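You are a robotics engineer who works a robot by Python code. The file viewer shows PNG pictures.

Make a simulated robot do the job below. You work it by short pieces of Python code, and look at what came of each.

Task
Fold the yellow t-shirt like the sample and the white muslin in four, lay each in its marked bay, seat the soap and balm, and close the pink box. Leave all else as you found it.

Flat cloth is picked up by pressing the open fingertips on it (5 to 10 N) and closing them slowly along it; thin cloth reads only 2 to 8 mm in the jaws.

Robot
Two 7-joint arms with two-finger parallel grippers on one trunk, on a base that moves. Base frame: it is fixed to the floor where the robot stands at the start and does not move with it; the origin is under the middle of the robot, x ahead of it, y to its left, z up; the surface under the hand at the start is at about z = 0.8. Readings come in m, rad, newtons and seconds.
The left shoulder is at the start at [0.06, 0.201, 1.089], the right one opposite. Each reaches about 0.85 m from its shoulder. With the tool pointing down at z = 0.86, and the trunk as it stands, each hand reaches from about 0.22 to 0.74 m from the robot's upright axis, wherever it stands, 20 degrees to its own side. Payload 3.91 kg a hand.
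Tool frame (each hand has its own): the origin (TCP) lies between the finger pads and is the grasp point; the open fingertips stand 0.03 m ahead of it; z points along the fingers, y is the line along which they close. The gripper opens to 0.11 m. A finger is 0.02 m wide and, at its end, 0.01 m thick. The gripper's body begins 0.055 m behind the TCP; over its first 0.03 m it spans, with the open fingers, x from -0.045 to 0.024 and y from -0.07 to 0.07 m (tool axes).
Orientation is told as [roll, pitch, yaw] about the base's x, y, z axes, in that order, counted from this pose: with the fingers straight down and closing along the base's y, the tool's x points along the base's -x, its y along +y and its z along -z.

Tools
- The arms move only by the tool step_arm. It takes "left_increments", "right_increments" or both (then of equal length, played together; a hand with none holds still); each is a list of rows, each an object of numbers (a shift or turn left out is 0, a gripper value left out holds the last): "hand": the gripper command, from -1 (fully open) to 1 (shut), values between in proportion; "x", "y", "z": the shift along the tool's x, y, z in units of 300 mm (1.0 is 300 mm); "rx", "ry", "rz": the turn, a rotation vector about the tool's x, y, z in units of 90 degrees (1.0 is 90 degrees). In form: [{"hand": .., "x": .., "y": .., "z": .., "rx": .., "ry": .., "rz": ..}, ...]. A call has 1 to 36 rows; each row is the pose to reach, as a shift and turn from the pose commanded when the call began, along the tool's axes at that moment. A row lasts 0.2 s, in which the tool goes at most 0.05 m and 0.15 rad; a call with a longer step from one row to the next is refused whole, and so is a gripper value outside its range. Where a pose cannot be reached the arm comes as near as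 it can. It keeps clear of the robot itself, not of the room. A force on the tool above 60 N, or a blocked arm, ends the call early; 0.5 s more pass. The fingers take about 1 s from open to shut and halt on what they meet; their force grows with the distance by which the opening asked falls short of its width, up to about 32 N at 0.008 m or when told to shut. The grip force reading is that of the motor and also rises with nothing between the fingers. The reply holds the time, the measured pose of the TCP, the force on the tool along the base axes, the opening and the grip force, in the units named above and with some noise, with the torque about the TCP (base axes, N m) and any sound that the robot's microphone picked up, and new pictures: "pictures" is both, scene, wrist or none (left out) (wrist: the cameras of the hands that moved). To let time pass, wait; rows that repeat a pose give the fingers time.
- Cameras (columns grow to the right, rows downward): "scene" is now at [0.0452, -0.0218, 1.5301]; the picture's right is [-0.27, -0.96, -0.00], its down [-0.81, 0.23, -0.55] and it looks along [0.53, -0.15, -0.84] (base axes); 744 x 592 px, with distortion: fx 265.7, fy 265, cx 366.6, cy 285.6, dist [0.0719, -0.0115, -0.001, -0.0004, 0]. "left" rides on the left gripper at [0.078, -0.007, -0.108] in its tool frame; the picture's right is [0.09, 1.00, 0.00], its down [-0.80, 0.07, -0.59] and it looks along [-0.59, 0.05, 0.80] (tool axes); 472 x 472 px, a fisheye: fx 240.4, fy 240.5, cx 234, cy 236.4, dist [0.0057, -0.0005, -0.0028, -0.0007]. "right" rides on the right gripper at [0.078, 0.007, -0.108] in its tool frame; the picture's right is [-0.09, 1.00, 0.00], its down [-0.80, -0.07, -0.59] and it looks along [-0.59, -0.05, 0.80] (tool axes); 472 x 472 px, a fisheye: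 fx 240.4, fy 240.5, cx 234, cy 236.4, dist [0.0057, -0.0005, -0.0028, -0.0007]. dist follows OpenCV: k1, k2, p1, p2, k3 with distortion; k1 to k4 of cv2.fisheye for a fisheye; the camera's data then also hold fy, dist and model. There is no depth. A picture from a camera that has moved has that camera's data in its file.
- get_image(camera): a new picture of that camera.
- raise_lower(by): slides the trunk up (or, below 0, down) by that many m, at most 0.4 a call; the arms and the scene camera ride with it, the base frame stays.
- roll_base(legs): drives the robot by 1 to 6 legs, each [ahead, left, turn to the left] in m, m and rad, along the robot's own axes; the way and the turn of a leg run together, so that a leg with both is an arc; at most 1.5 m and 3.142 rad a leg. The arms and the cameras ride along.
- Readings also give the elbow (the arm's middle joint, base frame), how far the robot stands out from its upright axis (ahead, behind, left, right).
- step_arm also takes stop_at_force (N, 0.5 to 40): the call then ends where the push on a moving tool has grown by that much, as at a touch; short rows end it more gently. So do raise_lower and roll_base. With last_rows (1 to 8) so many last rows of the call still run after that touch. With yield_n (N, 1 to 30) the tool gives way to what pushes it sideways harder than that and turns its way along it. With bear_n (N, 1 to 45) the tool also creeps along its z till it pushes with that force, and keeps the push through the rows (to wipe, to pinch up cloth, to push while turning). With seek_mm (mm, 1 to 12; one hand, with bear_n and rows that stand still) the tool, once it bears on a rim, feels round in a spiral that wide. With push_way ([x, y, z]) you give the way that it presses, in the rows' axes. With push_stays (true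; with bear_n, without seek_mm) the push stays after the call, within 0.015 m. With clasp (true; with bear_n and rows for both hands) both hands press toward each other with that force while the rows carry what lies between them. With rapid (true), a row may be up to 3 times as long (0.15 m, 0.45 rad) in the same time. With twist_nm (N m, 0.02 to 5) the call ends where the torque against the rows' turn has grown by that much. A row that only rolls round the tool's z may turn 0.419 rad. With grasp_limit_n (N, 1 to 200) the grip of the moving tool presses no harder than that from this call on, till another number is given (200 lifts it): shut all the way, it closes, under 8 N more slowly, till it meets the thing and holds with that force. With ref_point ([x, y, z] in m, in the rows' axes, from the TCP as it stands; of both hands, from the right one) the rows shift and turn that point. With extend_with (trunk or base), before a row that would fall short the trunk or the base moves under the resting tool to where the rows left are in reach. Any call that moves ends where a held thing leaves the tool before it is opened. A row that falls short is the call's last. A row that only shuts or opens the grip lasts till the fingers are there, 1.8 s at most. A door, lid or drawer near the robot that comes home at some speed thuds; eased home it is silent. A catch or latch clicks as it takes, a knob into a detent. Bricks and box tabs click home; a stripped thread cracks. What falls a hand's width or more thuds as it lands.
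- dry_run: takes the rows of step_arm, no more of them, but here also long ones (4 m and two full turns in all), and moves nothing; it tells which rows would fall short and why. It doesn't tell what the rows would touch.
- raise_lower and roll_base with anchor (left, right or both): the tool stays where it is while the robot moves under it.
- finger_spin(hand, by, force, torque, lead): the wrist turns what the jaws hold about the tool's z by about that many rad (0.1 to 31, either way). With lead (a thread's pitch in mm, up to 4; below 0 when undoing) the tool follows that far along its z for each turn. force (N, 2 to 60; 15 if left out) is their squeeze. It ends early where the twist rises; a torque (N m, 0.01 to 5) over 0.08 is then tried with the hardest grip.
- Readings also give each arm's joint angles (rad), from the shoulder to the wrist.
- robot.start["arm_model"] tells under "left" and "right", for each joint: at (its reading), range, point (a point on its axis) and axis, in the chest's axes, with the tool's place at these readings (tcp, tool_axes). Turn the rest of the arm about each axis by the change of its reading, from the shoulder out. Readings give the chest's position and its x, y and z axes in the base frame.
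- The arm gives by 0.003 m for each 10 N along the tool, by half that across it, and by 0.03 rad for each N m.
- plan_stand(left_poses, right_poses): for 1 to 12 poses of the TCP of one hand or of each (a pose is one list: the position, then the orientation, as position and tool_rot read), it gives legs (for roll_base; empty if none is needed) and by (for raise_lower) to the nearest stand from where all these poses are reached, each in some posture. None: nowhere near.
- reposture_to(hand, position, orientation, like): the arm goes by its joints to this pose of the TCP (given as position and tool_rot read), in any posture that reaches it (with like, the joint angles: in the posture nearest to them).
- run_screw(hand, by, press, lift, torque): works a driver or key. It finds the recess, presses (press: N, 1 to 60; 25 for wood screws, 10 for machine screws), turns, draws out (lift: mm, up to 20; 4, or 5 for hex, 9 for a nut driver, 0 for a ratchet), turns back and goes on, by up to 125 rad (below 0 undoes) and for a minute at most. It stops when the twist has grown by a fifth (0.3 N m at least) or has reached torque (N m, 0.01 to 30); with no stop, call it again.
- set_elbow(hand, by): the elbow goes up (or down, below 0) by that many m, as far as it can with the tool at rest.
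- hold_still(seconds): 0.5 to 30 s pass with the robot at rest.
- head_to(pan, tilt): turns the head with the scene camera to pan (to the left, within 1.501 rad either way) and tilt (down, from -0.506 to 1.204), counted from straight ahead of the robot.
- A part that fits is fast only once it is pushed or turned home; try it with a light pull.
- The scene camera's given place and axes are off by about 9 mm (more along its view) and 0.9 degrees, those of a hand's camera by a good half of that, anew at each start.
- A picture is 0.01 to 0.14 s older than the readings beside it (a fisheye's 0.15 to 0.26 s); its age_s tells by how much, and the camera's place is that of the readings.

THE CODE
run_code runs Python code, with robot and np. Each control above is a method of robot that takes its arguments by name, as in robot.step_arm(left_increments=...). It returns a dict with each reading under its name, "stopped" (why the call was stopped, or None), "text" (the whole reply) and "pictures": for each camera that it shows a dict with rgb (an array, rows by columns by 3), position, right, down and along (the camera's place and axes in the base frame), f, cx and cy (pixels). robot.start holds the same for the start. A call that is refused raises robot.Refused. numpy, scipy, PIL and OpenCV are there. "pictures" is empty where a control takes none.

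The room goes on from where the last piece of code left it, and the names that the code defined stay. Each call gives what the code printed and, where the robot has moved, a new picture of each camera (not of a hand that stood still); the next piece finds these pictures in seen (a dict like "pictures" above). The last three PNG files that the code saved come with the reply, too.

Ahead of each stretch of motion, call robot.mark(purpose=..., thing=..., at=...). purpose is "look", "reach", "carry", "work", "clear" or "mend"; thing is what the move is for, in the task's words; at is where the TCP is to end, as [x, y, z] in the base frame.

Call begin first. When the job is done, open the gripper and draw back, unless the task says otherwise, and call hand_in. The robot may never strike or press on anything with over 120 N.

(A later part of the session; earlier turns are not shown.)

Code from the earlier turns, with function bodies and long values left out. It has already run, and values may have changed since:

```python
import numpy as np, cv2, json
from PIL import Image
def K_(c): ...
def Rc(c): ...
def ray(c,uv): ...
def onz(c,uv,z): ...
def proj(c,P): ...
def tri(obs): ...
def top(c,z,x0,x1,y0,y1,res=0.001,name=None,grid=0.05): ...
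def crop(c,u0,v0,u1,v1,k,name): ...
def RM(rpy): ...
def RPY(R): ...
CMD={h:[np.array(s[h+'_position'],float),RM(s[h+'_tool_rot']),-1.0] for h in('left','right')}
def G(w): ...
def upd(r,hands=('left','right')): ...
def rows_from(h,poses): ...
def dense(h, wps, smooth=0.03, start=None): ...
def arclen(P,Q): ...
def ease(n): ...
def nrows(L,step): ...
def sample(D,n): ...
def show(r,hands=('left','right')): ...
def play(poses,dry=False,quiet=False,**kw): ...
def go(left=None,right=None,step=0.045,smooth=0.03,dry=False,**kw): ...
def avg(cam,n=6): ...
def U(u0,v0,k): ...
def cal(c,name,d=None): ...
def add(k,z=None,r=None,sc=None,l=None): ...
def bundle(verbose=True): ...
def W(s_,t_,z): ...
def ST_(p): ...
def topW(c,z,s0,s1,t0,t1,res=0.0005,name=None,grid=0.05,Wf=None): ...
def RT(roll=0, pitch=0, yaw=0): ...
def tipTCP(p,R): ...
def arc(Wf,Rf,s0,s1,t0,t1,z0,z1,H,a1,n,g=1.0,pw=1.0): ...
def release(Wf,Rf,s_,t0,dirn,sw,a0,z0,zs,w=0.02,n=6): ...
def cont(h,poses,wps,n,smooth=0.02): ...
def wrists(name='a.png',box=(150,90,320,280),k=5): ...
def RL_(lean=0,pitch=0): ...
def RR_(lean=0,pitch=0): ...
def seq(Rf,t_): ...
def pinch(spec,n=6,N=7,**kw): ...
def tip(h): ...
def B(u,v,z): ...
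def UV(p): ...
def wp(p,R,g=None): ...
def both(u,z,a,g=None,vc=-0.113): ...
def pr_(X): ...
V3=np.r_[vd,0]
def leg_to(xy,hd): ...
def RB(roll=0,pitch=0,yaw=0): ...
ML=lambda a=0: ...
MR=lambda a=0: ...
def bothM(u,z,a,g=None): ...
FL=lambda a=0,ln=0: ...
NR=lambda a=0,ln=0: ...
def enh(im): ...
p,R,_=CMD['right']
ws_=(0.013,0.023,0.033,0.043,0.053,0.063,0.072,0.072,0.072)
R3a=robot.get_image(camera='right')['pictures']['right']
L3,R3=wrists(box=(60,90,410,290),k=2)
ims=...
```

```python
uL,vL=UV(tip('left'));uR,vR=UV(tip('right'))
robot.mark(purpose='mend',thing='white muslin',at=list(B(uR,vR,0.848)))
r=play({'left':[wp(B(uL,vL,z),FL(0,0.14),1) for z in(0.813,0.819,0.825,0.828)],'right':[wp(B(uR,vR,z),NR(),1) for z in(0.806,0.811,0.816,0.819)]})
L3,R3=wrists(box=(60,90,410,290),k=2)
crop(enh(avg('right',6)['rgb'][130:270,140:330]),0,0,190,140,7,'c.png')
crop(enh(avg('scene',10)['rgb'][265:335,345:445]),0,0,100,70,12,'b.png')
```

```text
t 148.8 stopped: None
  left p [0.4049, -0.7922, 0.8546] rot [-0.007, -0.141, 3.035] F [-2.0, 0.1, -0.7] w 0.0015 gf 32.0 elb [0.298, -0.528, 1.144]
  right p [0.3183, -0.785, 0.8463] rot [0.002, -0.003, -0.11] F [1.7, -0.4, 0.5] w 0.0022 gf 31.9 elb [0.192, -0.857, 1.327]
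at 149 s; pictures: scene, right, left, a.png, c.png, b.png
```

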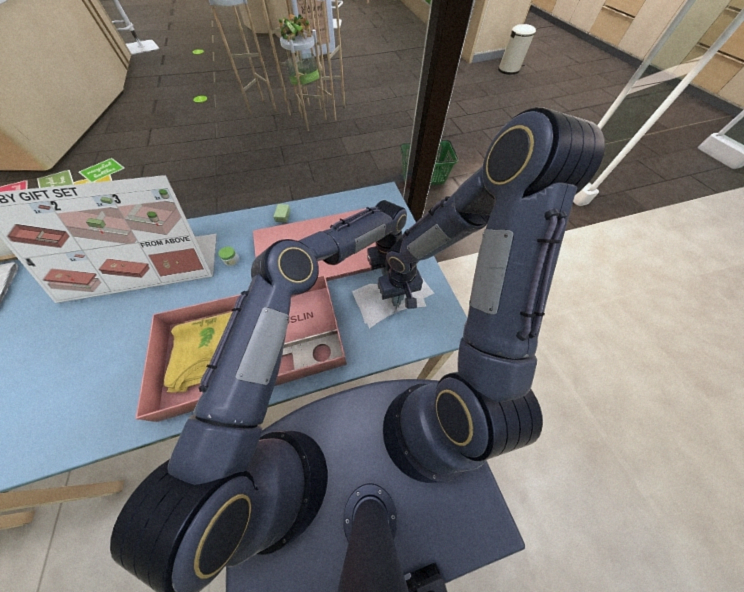

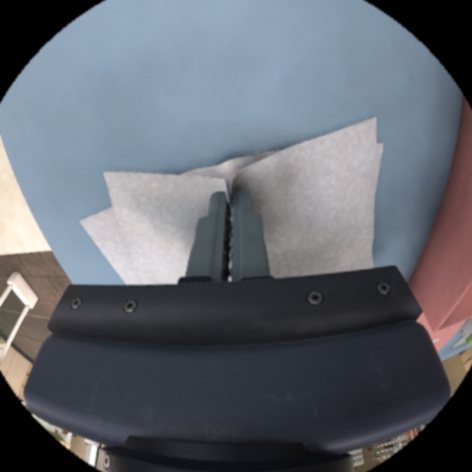

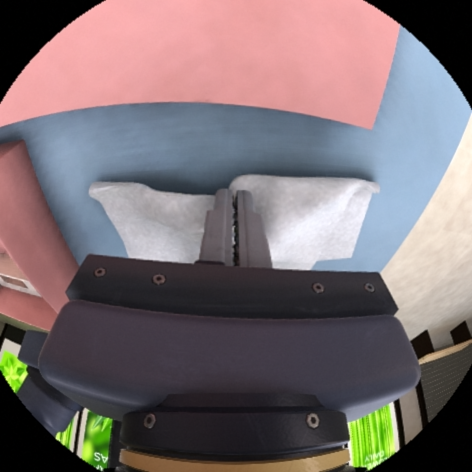

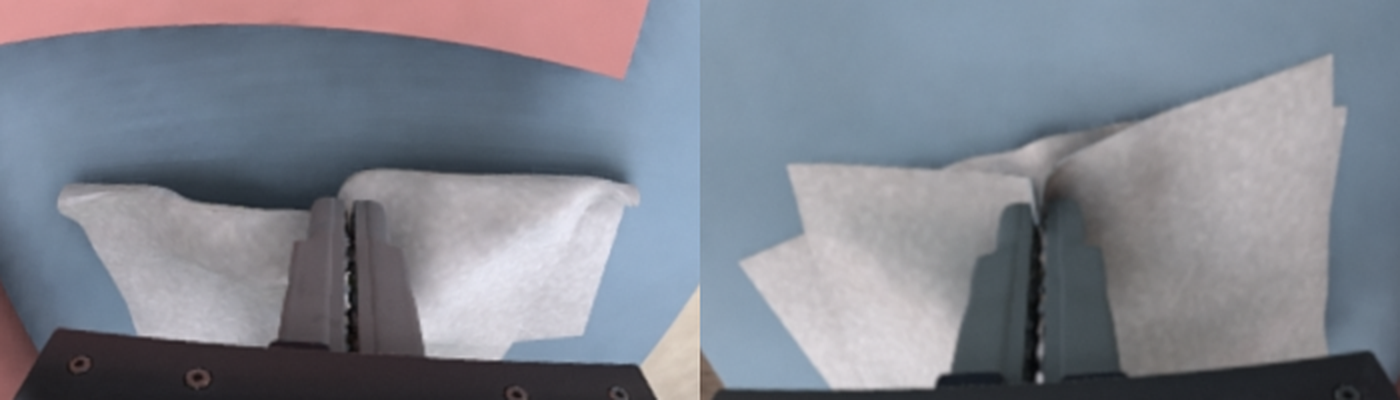

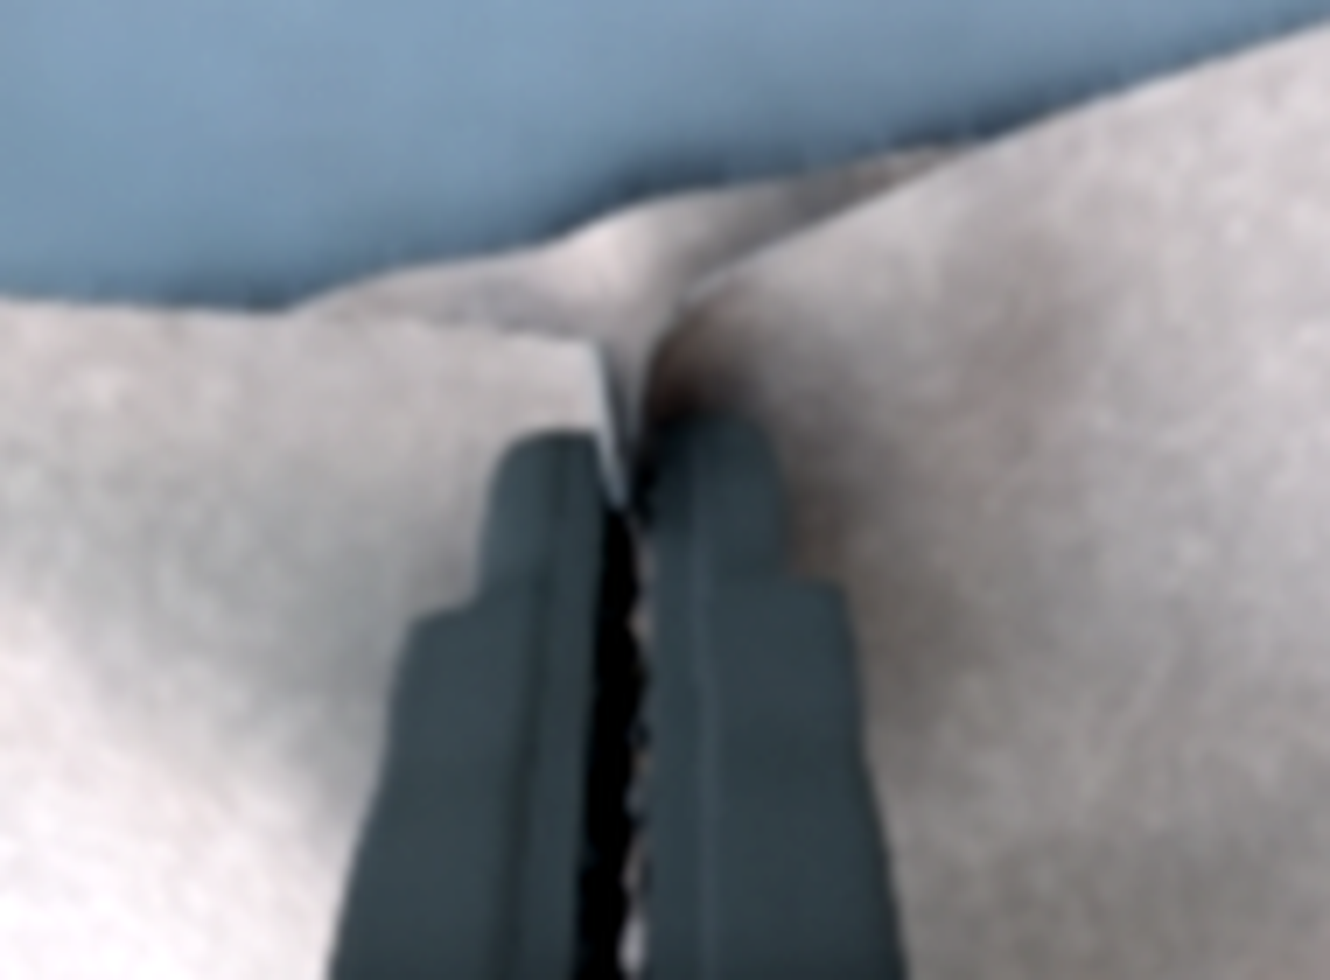

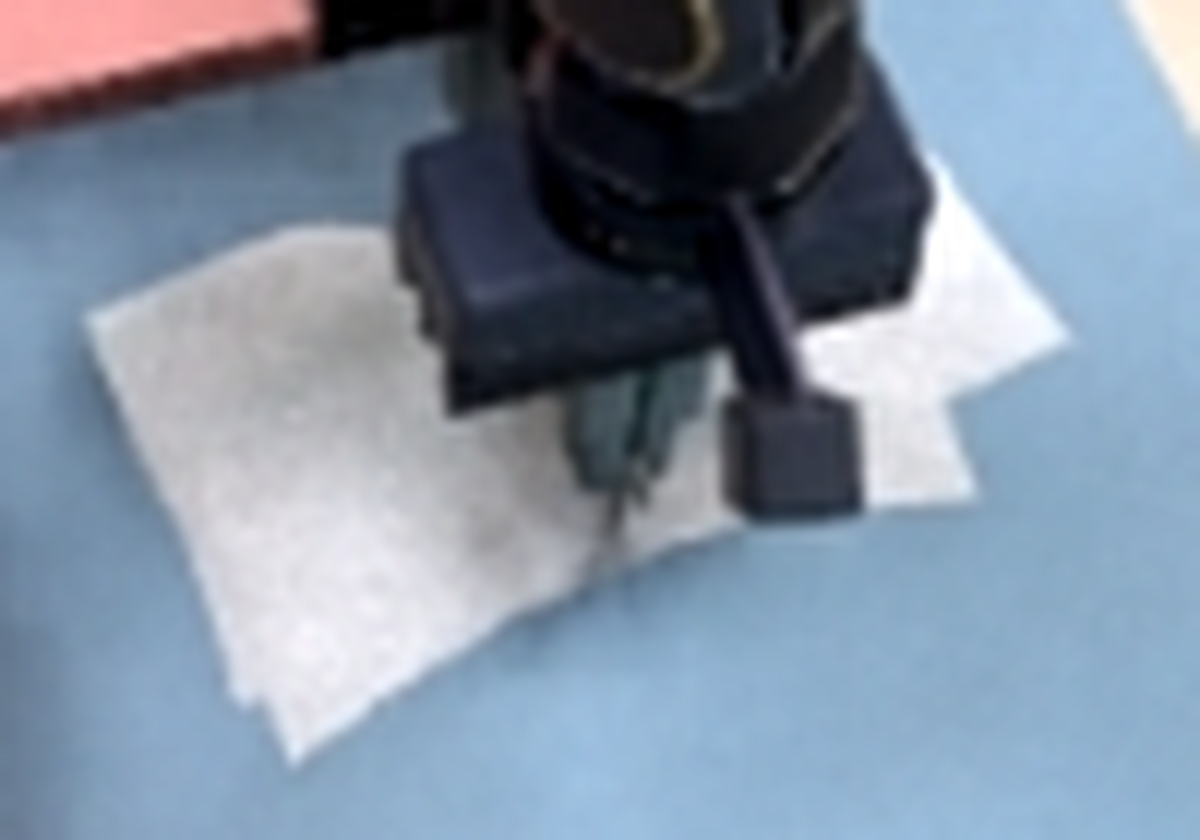

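```python
robot.mark(purpose='mend',thing='white muslin',at=list(B(uR,vR-0.006,0.842)))
r=play({'right':[wp(B(uR,vR,0.818),NR(),G(0.03)),wp(B(uR,vR-0.002,0.817),NR(),G(0.058)),wp(B(uR,vR-0.004,0.816),NR(),G(0.058))]})
R3=avg('right',6);L3=avg('left',4)
ims=[topW(cal(c_,n_),0.802,0.06,0.28,-0.81,-0.49,0.0004,grid=0.02,Wf=B) for c_,n_ in((L3,'left'),(R3,'right'))]
Image.fromarray(np.hstack(ims)).save('b.png')
crop(enh(R3['rgb'][100:290,50:420]),0,0,370,190,4,'c.png')
crop(enh(avg('scene',10)['rgb'][265:335,345:445]),0,0,100,70,12,'a.png')
```

```text
t 150.0 stopped: None
  right p [0.3171, -0.7894, 0.8428] rot [0.007, 0.004, -0.11] F [-0.1, 0.0, 0.0] w 0.0582 gf 0.1 elb [0.193, -0.861, 1.324]
at 150 s; pictures: scene, right, b.png, c.png, a.png
```

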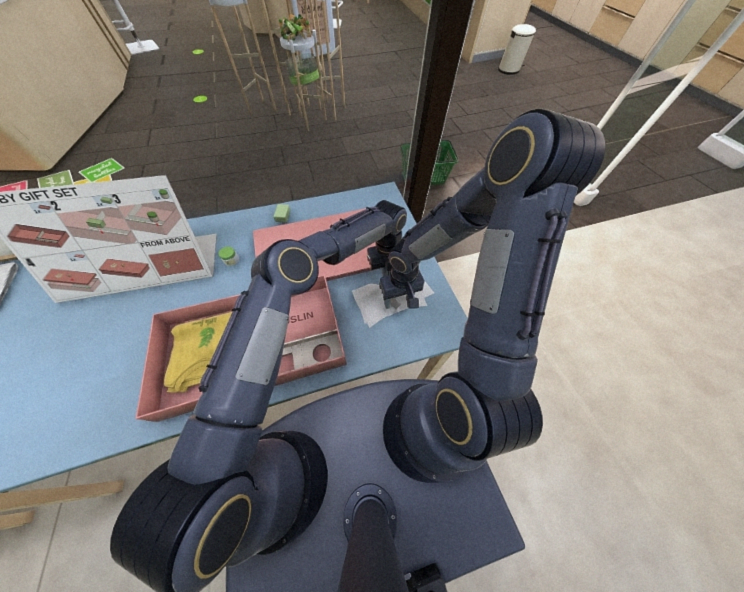

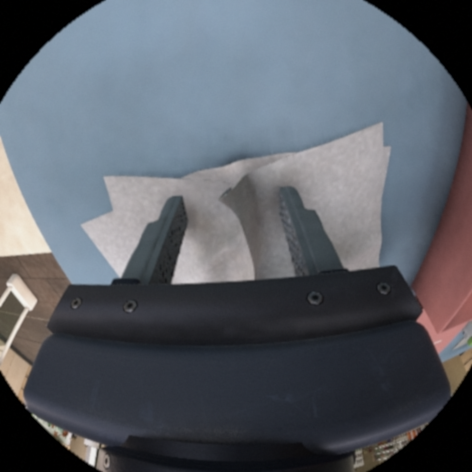

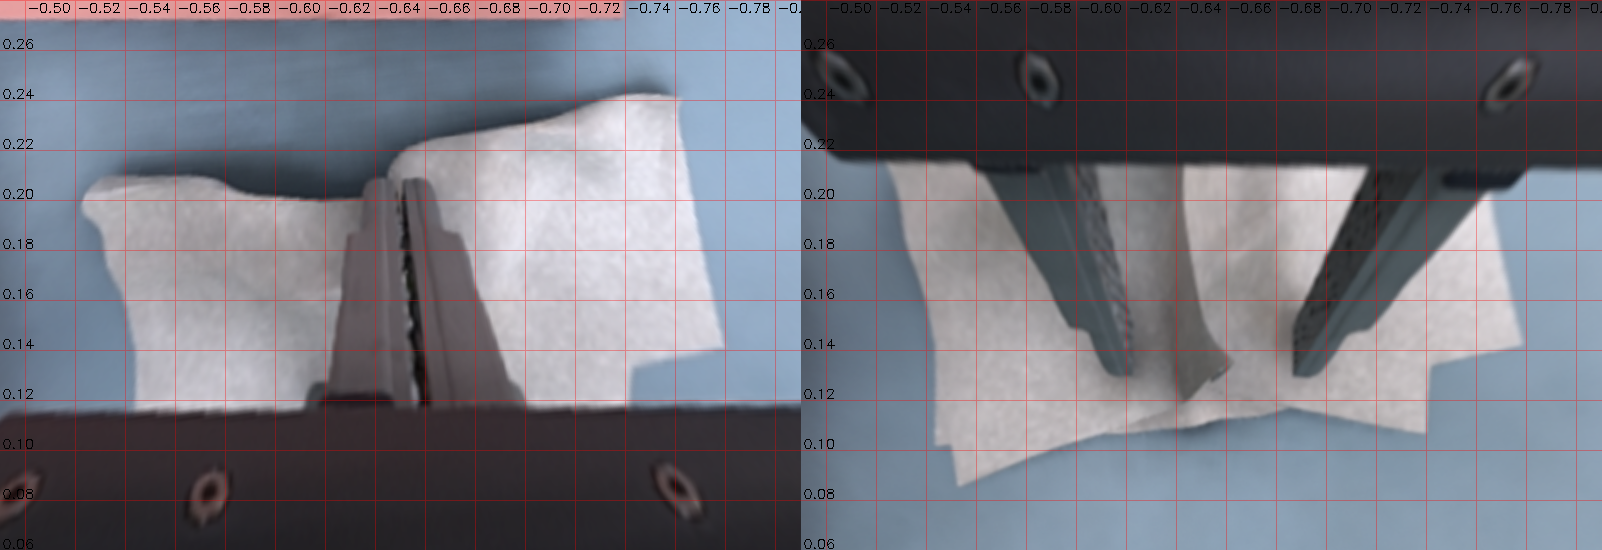

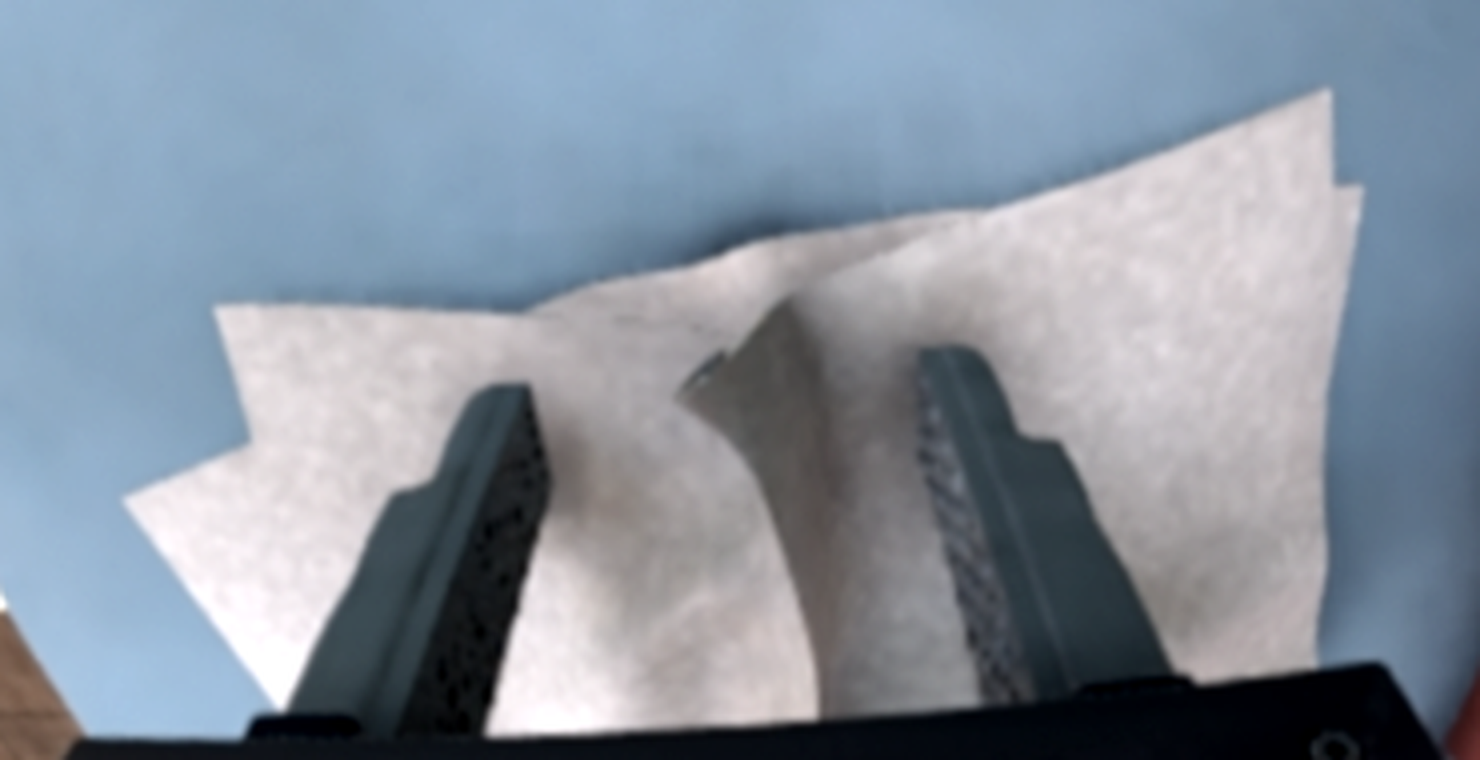

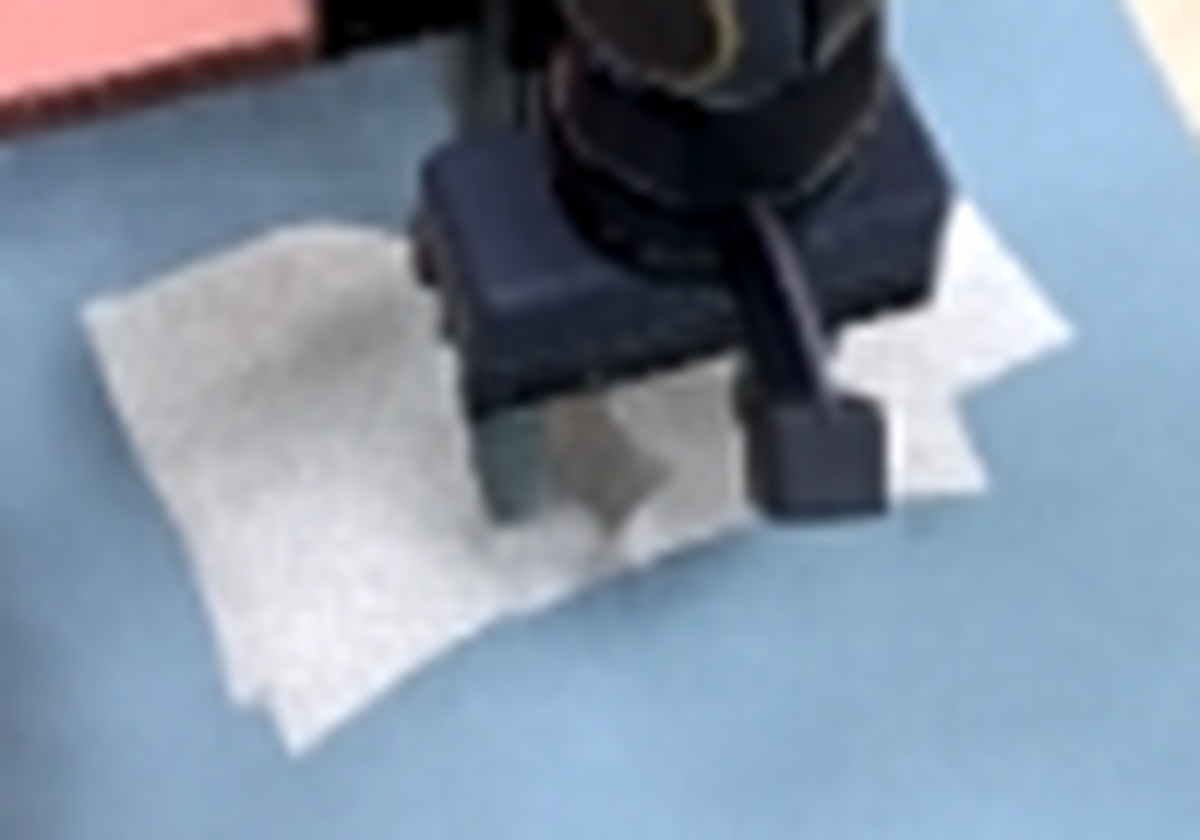

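```python
robot.mark(purpose='mend',thing='white muslin',at=list(B(0.111,-0.679,0.832)))
Rr=RB(0.008,0,0)
r=play({'right':[wp(B(0.124,-0.659,0.816),Rr,G(0.07)),wp(B(0.113,-0.664,0.812),Rr,G(0.08)),wp(B(0.111,-0.665,0.806),Rr,G(0.08))]},quiet=True)
r=play({'right':[wp(B(0.111,-0.665,z),Rr,G(0.08)) for z in(0.803,0.8025,0.8025)]+[wp(B(0.111+0.001*i,-0.665-0.0028*i,0.8025),Rr,G(0.08+0.0056*i)) for i in(1,2,3,4,5,5,5)]},bear_n=6)
r=play({'right':[wp(B(0.118,-0.678,0.811),NR(),G(0.108)),wp(B(0.124,-0.670,0.814),NR(),G(0.08)),wp(B(0.130,-0.661,0.813),NR(),G(0.060)),wp(B(0.131,-0.659,0.812),NR(),G(0.060))]})
R3=avg('right',6);L3=avg('left',4)
ims=[topW(cal(c_,n_),0.802,0.06,0.28,-0.81,-0.49,0.0004,grid=0.02,Wf=B) for c_,n_ in((L3,'left'),(R3,'right'))]
Image.fromarray(np.hstack(ims)).save('b.png')
crop(enh(R3['rgb'][100:290,50:420]),0,0,370,190,4,'c.png')
```

```text
t 153.1 stopped: None
  right p [0.2959, -0.8126, 0.8316] rot [0.003, 0.002, -0.11] F [-0.4, 1.1, 6.1] w 0.1079 gf 0.0 elb [0.189, -0.87, 1.323]
t 154.2 stopped: None
  right p [0.3139, -0.7946, 0.8403] rot [0.012, 0.002, -0.11] F [0.1, -0.1, 0.1] w 0.0598 gf 0.0 elb [0.192, -0.864, 1.323]
at 154 s; pictures: scene, right, b.png, c.png
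```

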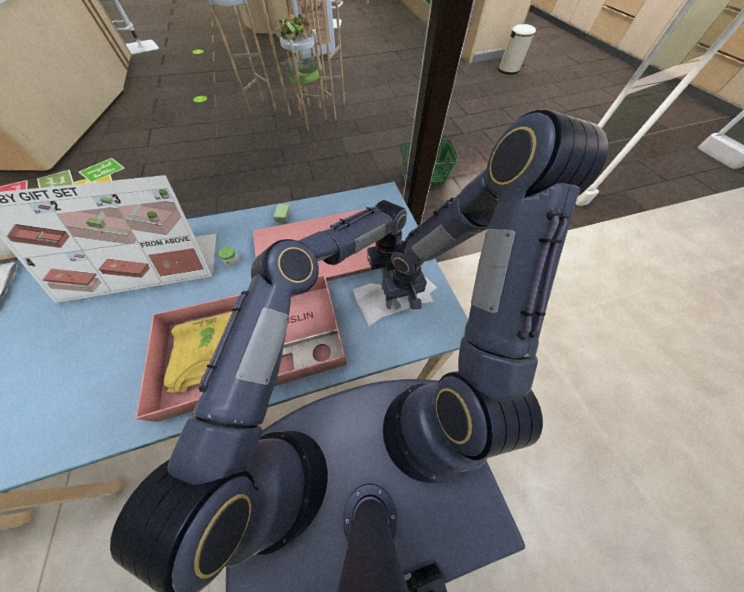

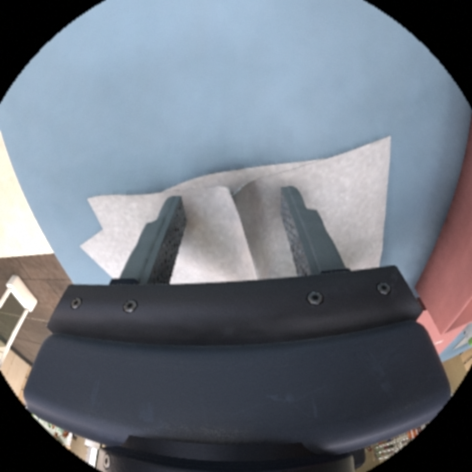

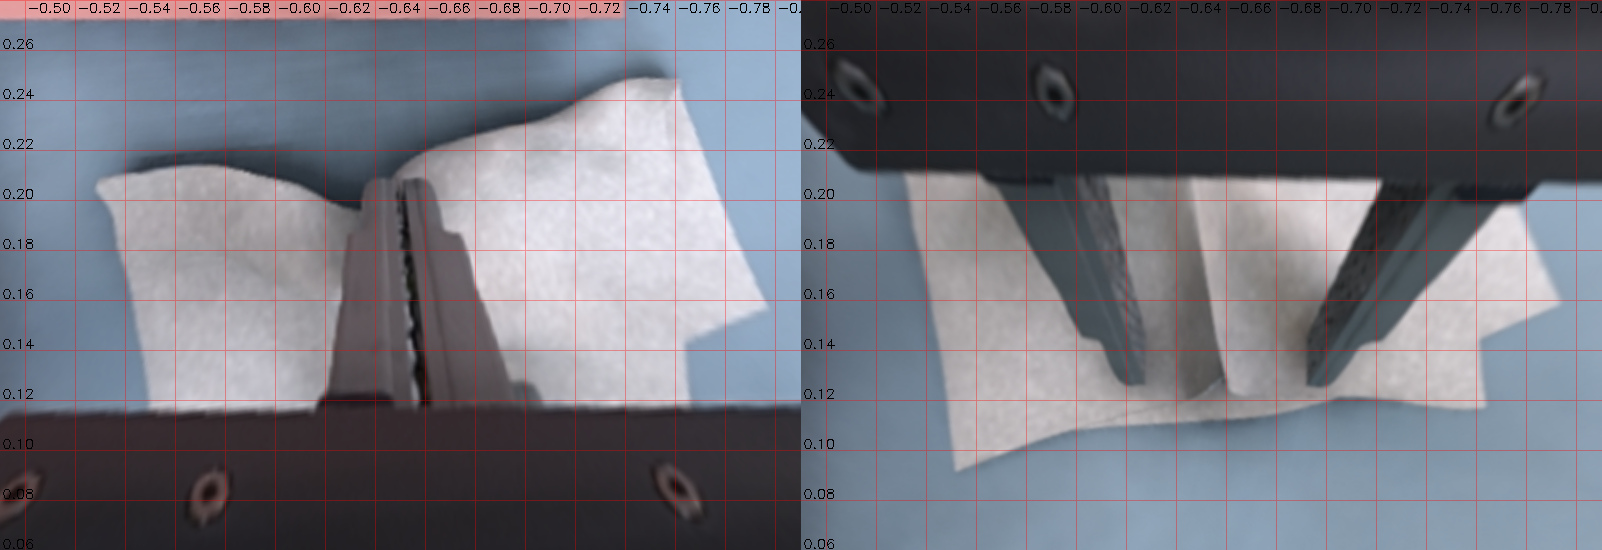

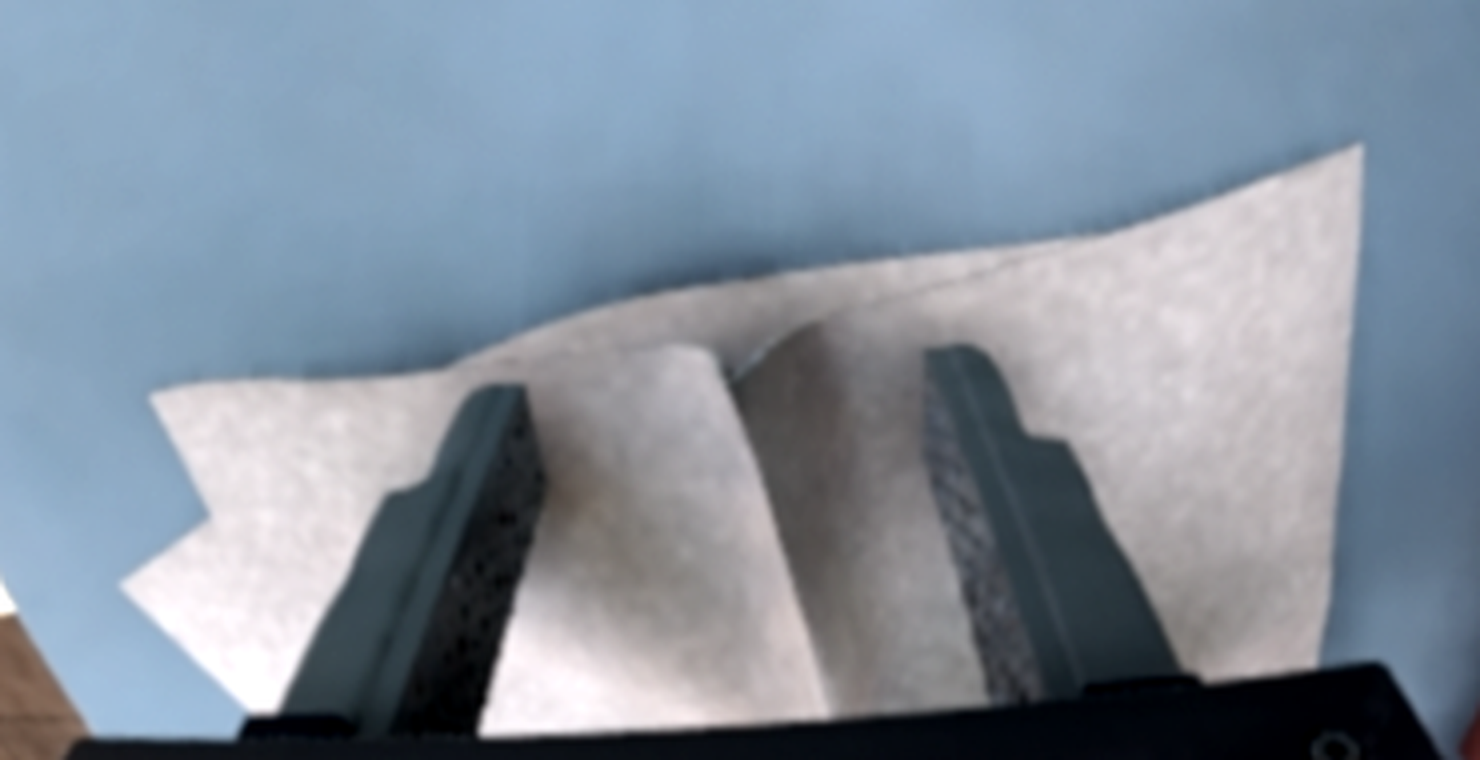

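```python
robot.mark(purpose='mend',thing='white muslin',at=list(B(0.133,-0.661,0.832)))
r=play({'right':[(B(0.133,-0.662,z),NR(),G(.060)) for z in (0.835,0.8325,0.8325,0.8325,0.8325)]},bear_n=10)
p,R,_=CMD['right']
r=play({'right':[(p+V3*0.001*(i+1),R,G(w)) for i,w in enumerate((0.055,0.05,0.045,0.04,0.035,0.031))]},bear_n=10)
R3=avg('right',6);L3=avg('left',4)
ims=[topW(cal(c_,n_),0.802,0.06,0.28,-0.81,-0.49,0.0004,grid=0.02,Wf=B) for c_,n_ in((L3,'left'),(R3,'right'))]
Image.fromarray(np.hstack(ims)).save('b.png')
crop(enh(R3['rgb'][130:270,140:330]),0,0,190,140,7,'c.png')
```

```text
t 155.4 stopped: None
  right p [0.3155, -0.7965, 0.8317] rot [0.004, 0.0, -0.11] F [-1.3, 2.2, 10.3] w 0.0595 gf 0.1 elb [0.2, -0.861, 1.318]
t 157.1 stopped: None
  right p [0.3166, -0.7925, 0.8317] rot [0.004, -0.002, -0.11] F [-0.6, -2.8, 10.1] w 0.0309 gf 0.5 elb [0.202, -0.858, 1.318]
at 157 s; pictures: scene, right, b.png, c.png
```

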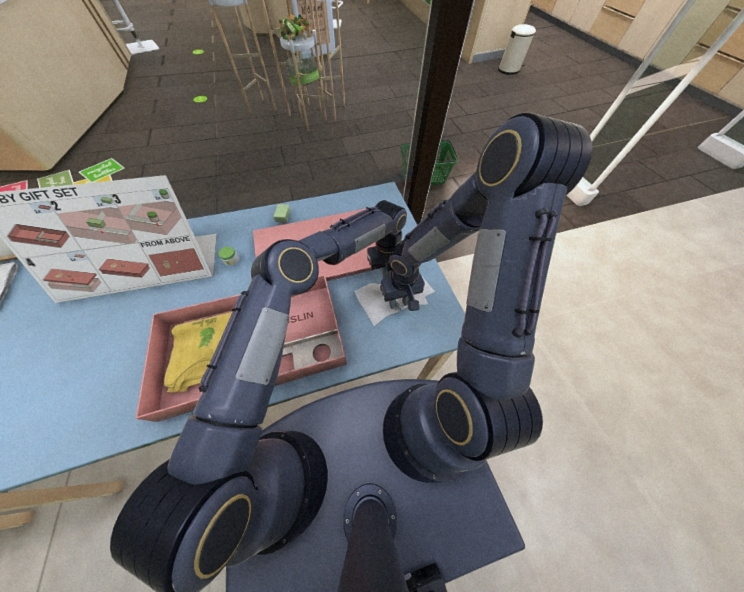

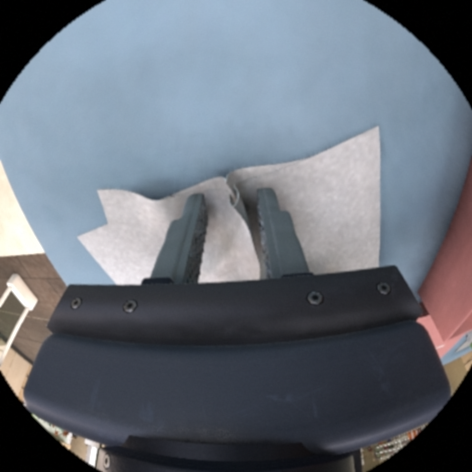

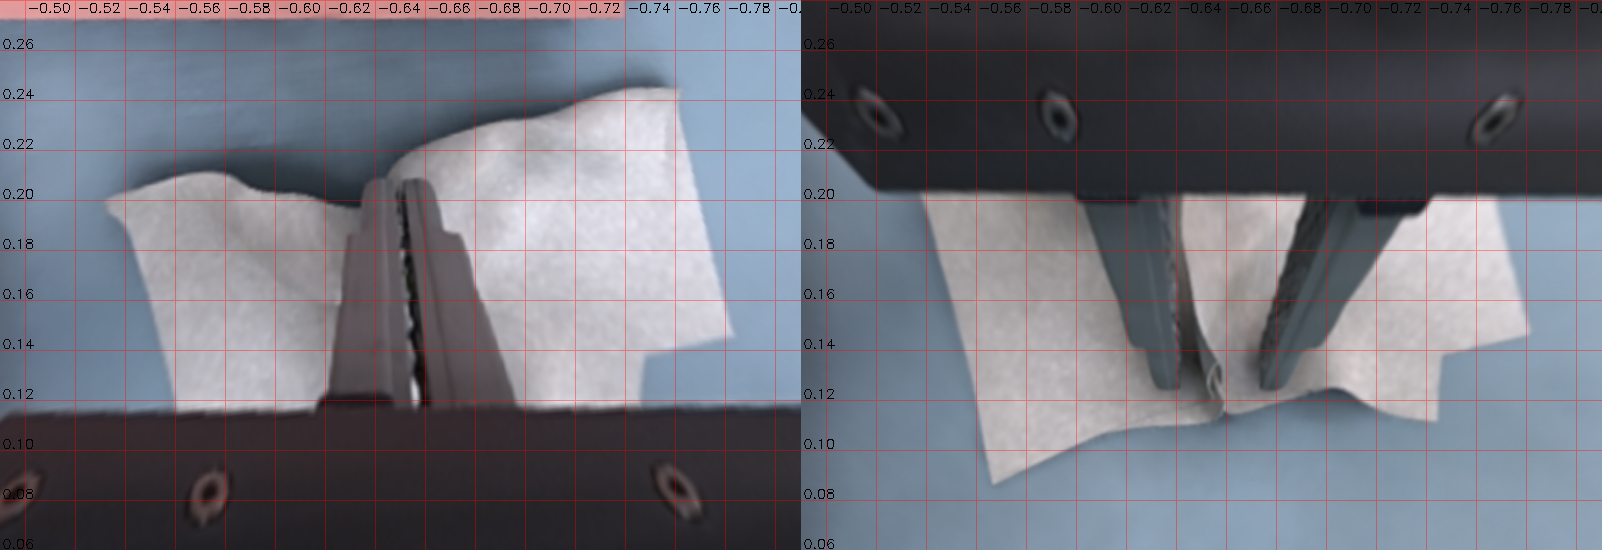

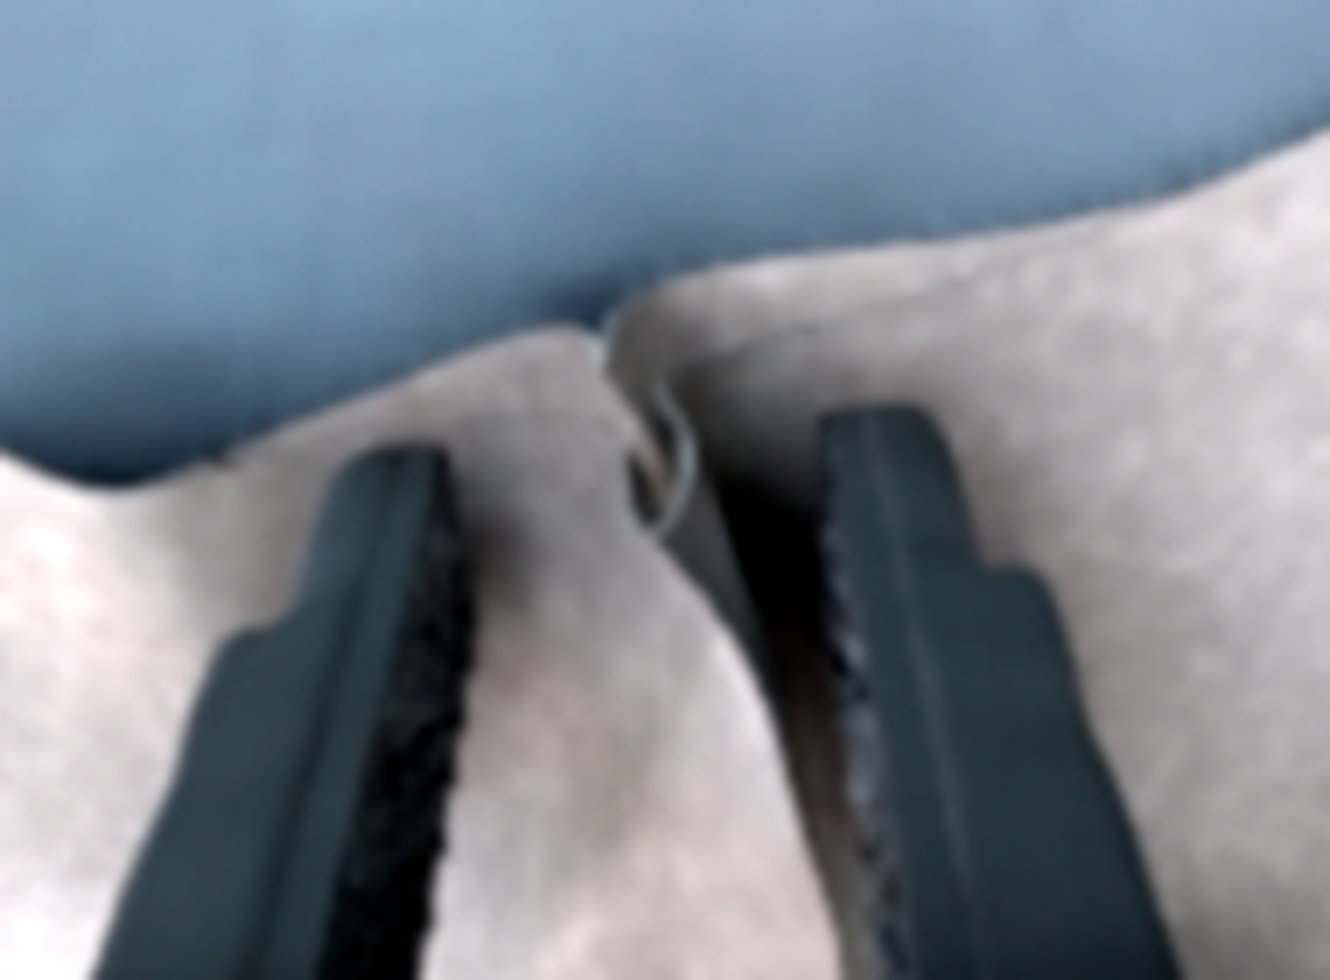

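```python
robot.mark(purpose='work',thing='white muslin',at=list(B(0.133,-0.653,0.832)))
r=pinch({'right':(0.031,V3*0.004)},n=4,N=10)
R3=avg('right',6);L3=avg('left',4)
ims=[topW(cal(c_,n_),0.802,0.06,0.28,-0.81,-0.49,0.0004,grid=0.02,Wf=B) for c_,n_ in((L3,'left'),(R3,'right'))]
Image.fromarray(np.hstack(ims)).save('b.png')
crop(enh(R3['rgb'][130:270,140:330]),0,0,190,140,7,'c.png');print(UV(tip('right')),UV(tip('left')),tip('left')[2])
```

```text
t 161.2 stopped: None
  right p [0.3171, -0.788, 0.8318] rot [0.007, -0.003, -0.113] F [0.6, -1.5, 10.5] w 0.0028 gf 31.8 elb [0.203, -0.855, 1.318]
[ 0.1339 -0.6525] [ 0.2173 -0.6479] 0.828
at 161 s; pictures: scene, right, b.png, c.png
```

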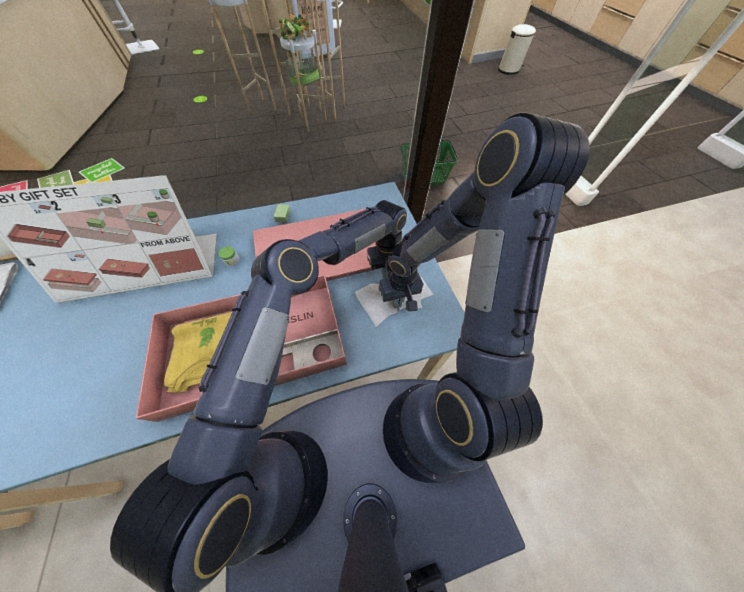

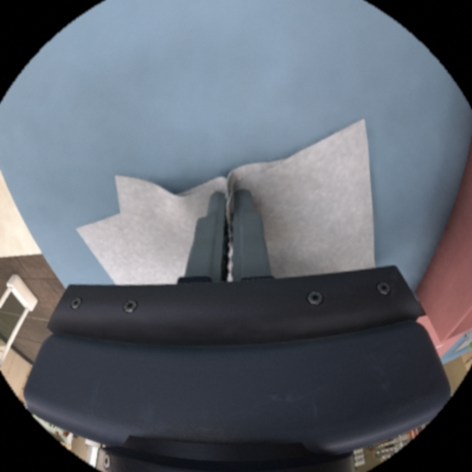

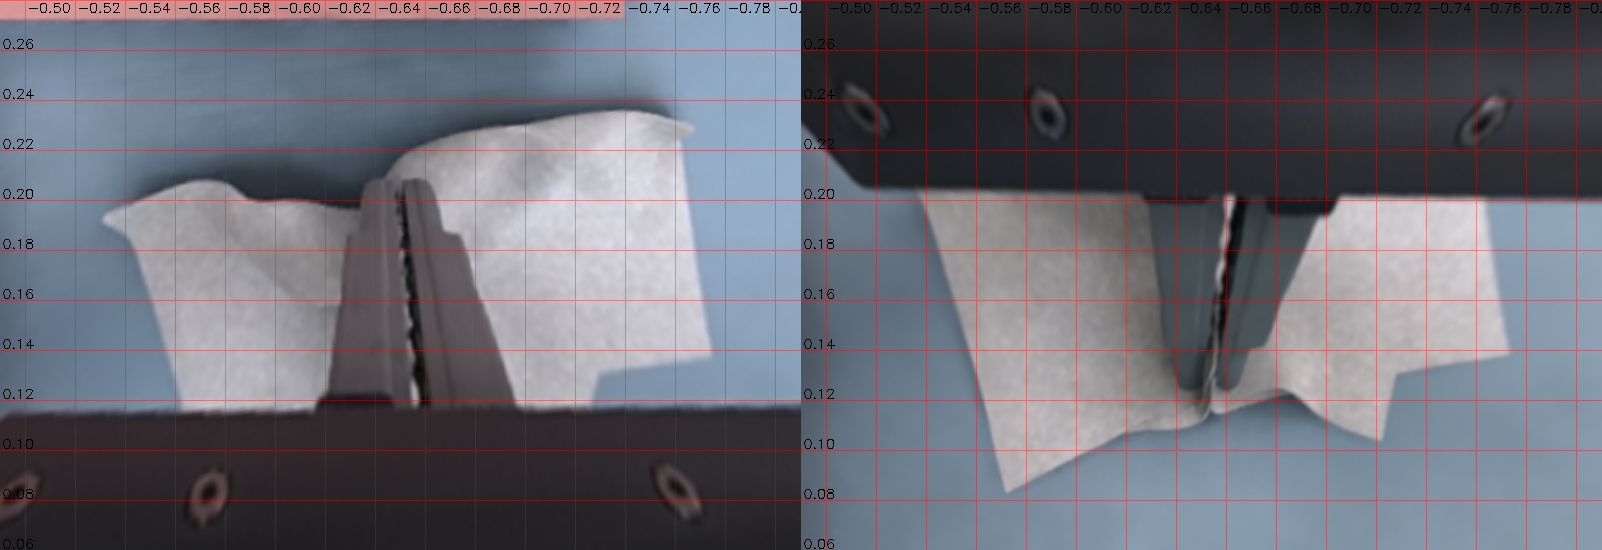

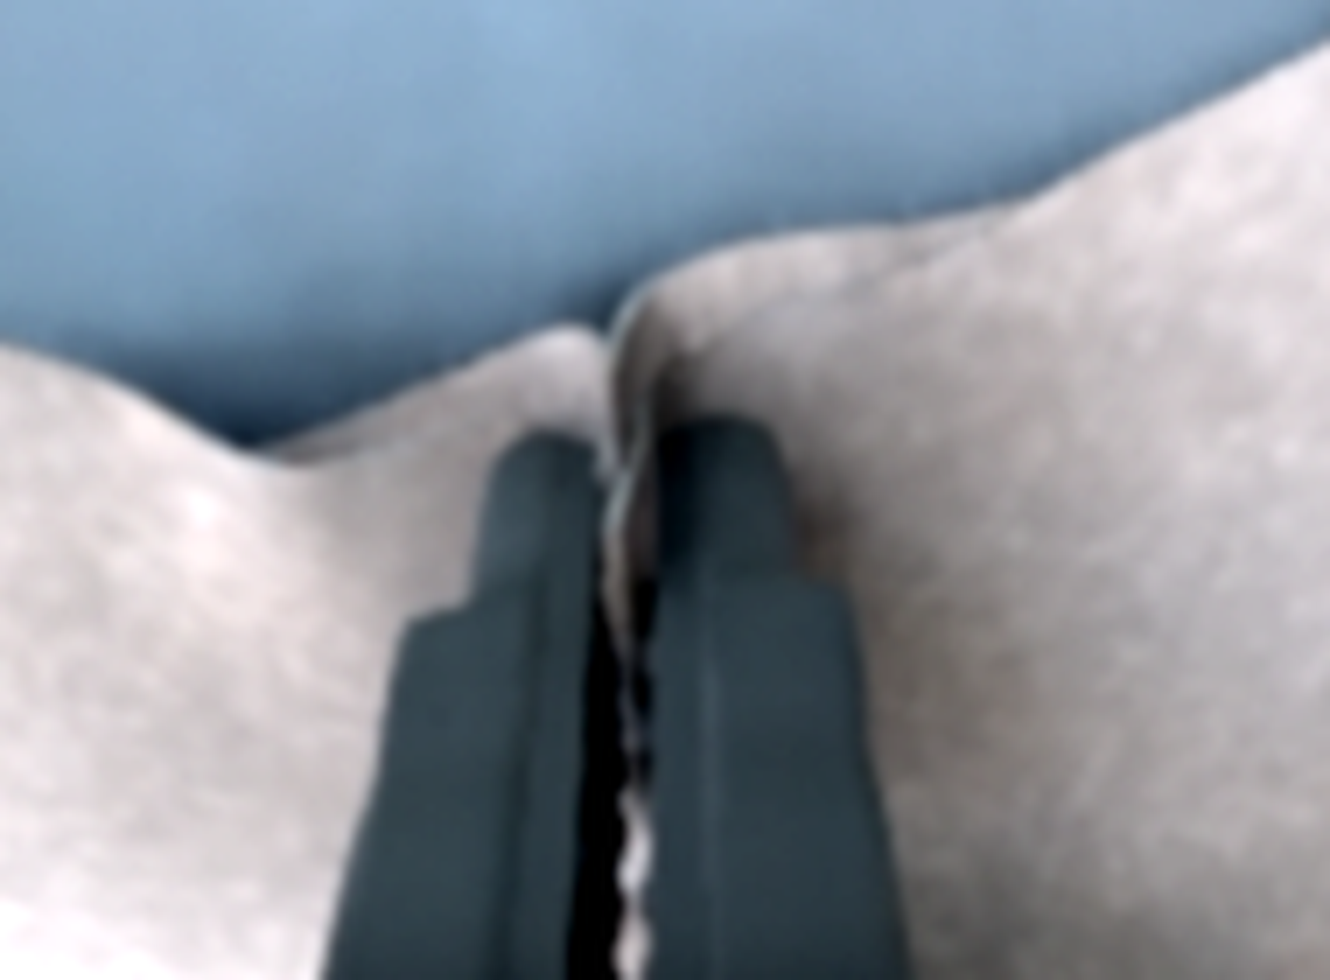

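```python
def bothN(v,z,a,g=None,dv=0.0,dz=0.024,du=0.0,ln=0.14,lr=0.0):
    return wp(B(0.216+du,v+dv,z+dz),FL(a,ln),g),wp(B(0.1345+du,v,z),NR(a,lr),g)
ws=[bothN(-0.648,0.90,0,dv=0.001),bothN(-0.62,0.985,0),bothN(-0.54,1.0,0.03,lr=0.03),bothN(-0.425,1.0,0.1,dv=0.002,lr=0.05),bothN(-0.42,0.975,0.12,dv=0.003,lr=0.05)]
r=go(left=[w[0] for w in ws],right=[w[1] for w in ws],step=0.024,smooth=0.025,dry=True)
if 'every row' in r['text']:
    robot.mark(purpose='carry',thing='white muslin',at=list(ws[-1][1][0]))
    r=go(left=[w[0] for w in ws],right=[w[1] for w in ws],step=0.024,smooth=0.025)
    L3,R3=wrists(box=(130,70,340,280),k=4)
    crop(avg('scene',6),250,250,370,380,8,'c.png')
```

```text
every row is in reach
t 165.8 stopped: None
  left p [0.4287, -0.5598, 1.0265] rot [0.117, -0.136, 3.014] F [0.0, 0.1, 0.3] w 0.0015 gf 31.9 elb [0.284, -0.29, 1.297]
  right p [0.3405, -0.5517, 1.0018] rot [-0.113, -0.047, -0.096] F [-0.1, 0.2, 0.4] w 0.0028 gf 31.8 elb [0.174, -0.741, 1.367]
at 166 s; pictures: scene, right, left, a.png, c.png
```

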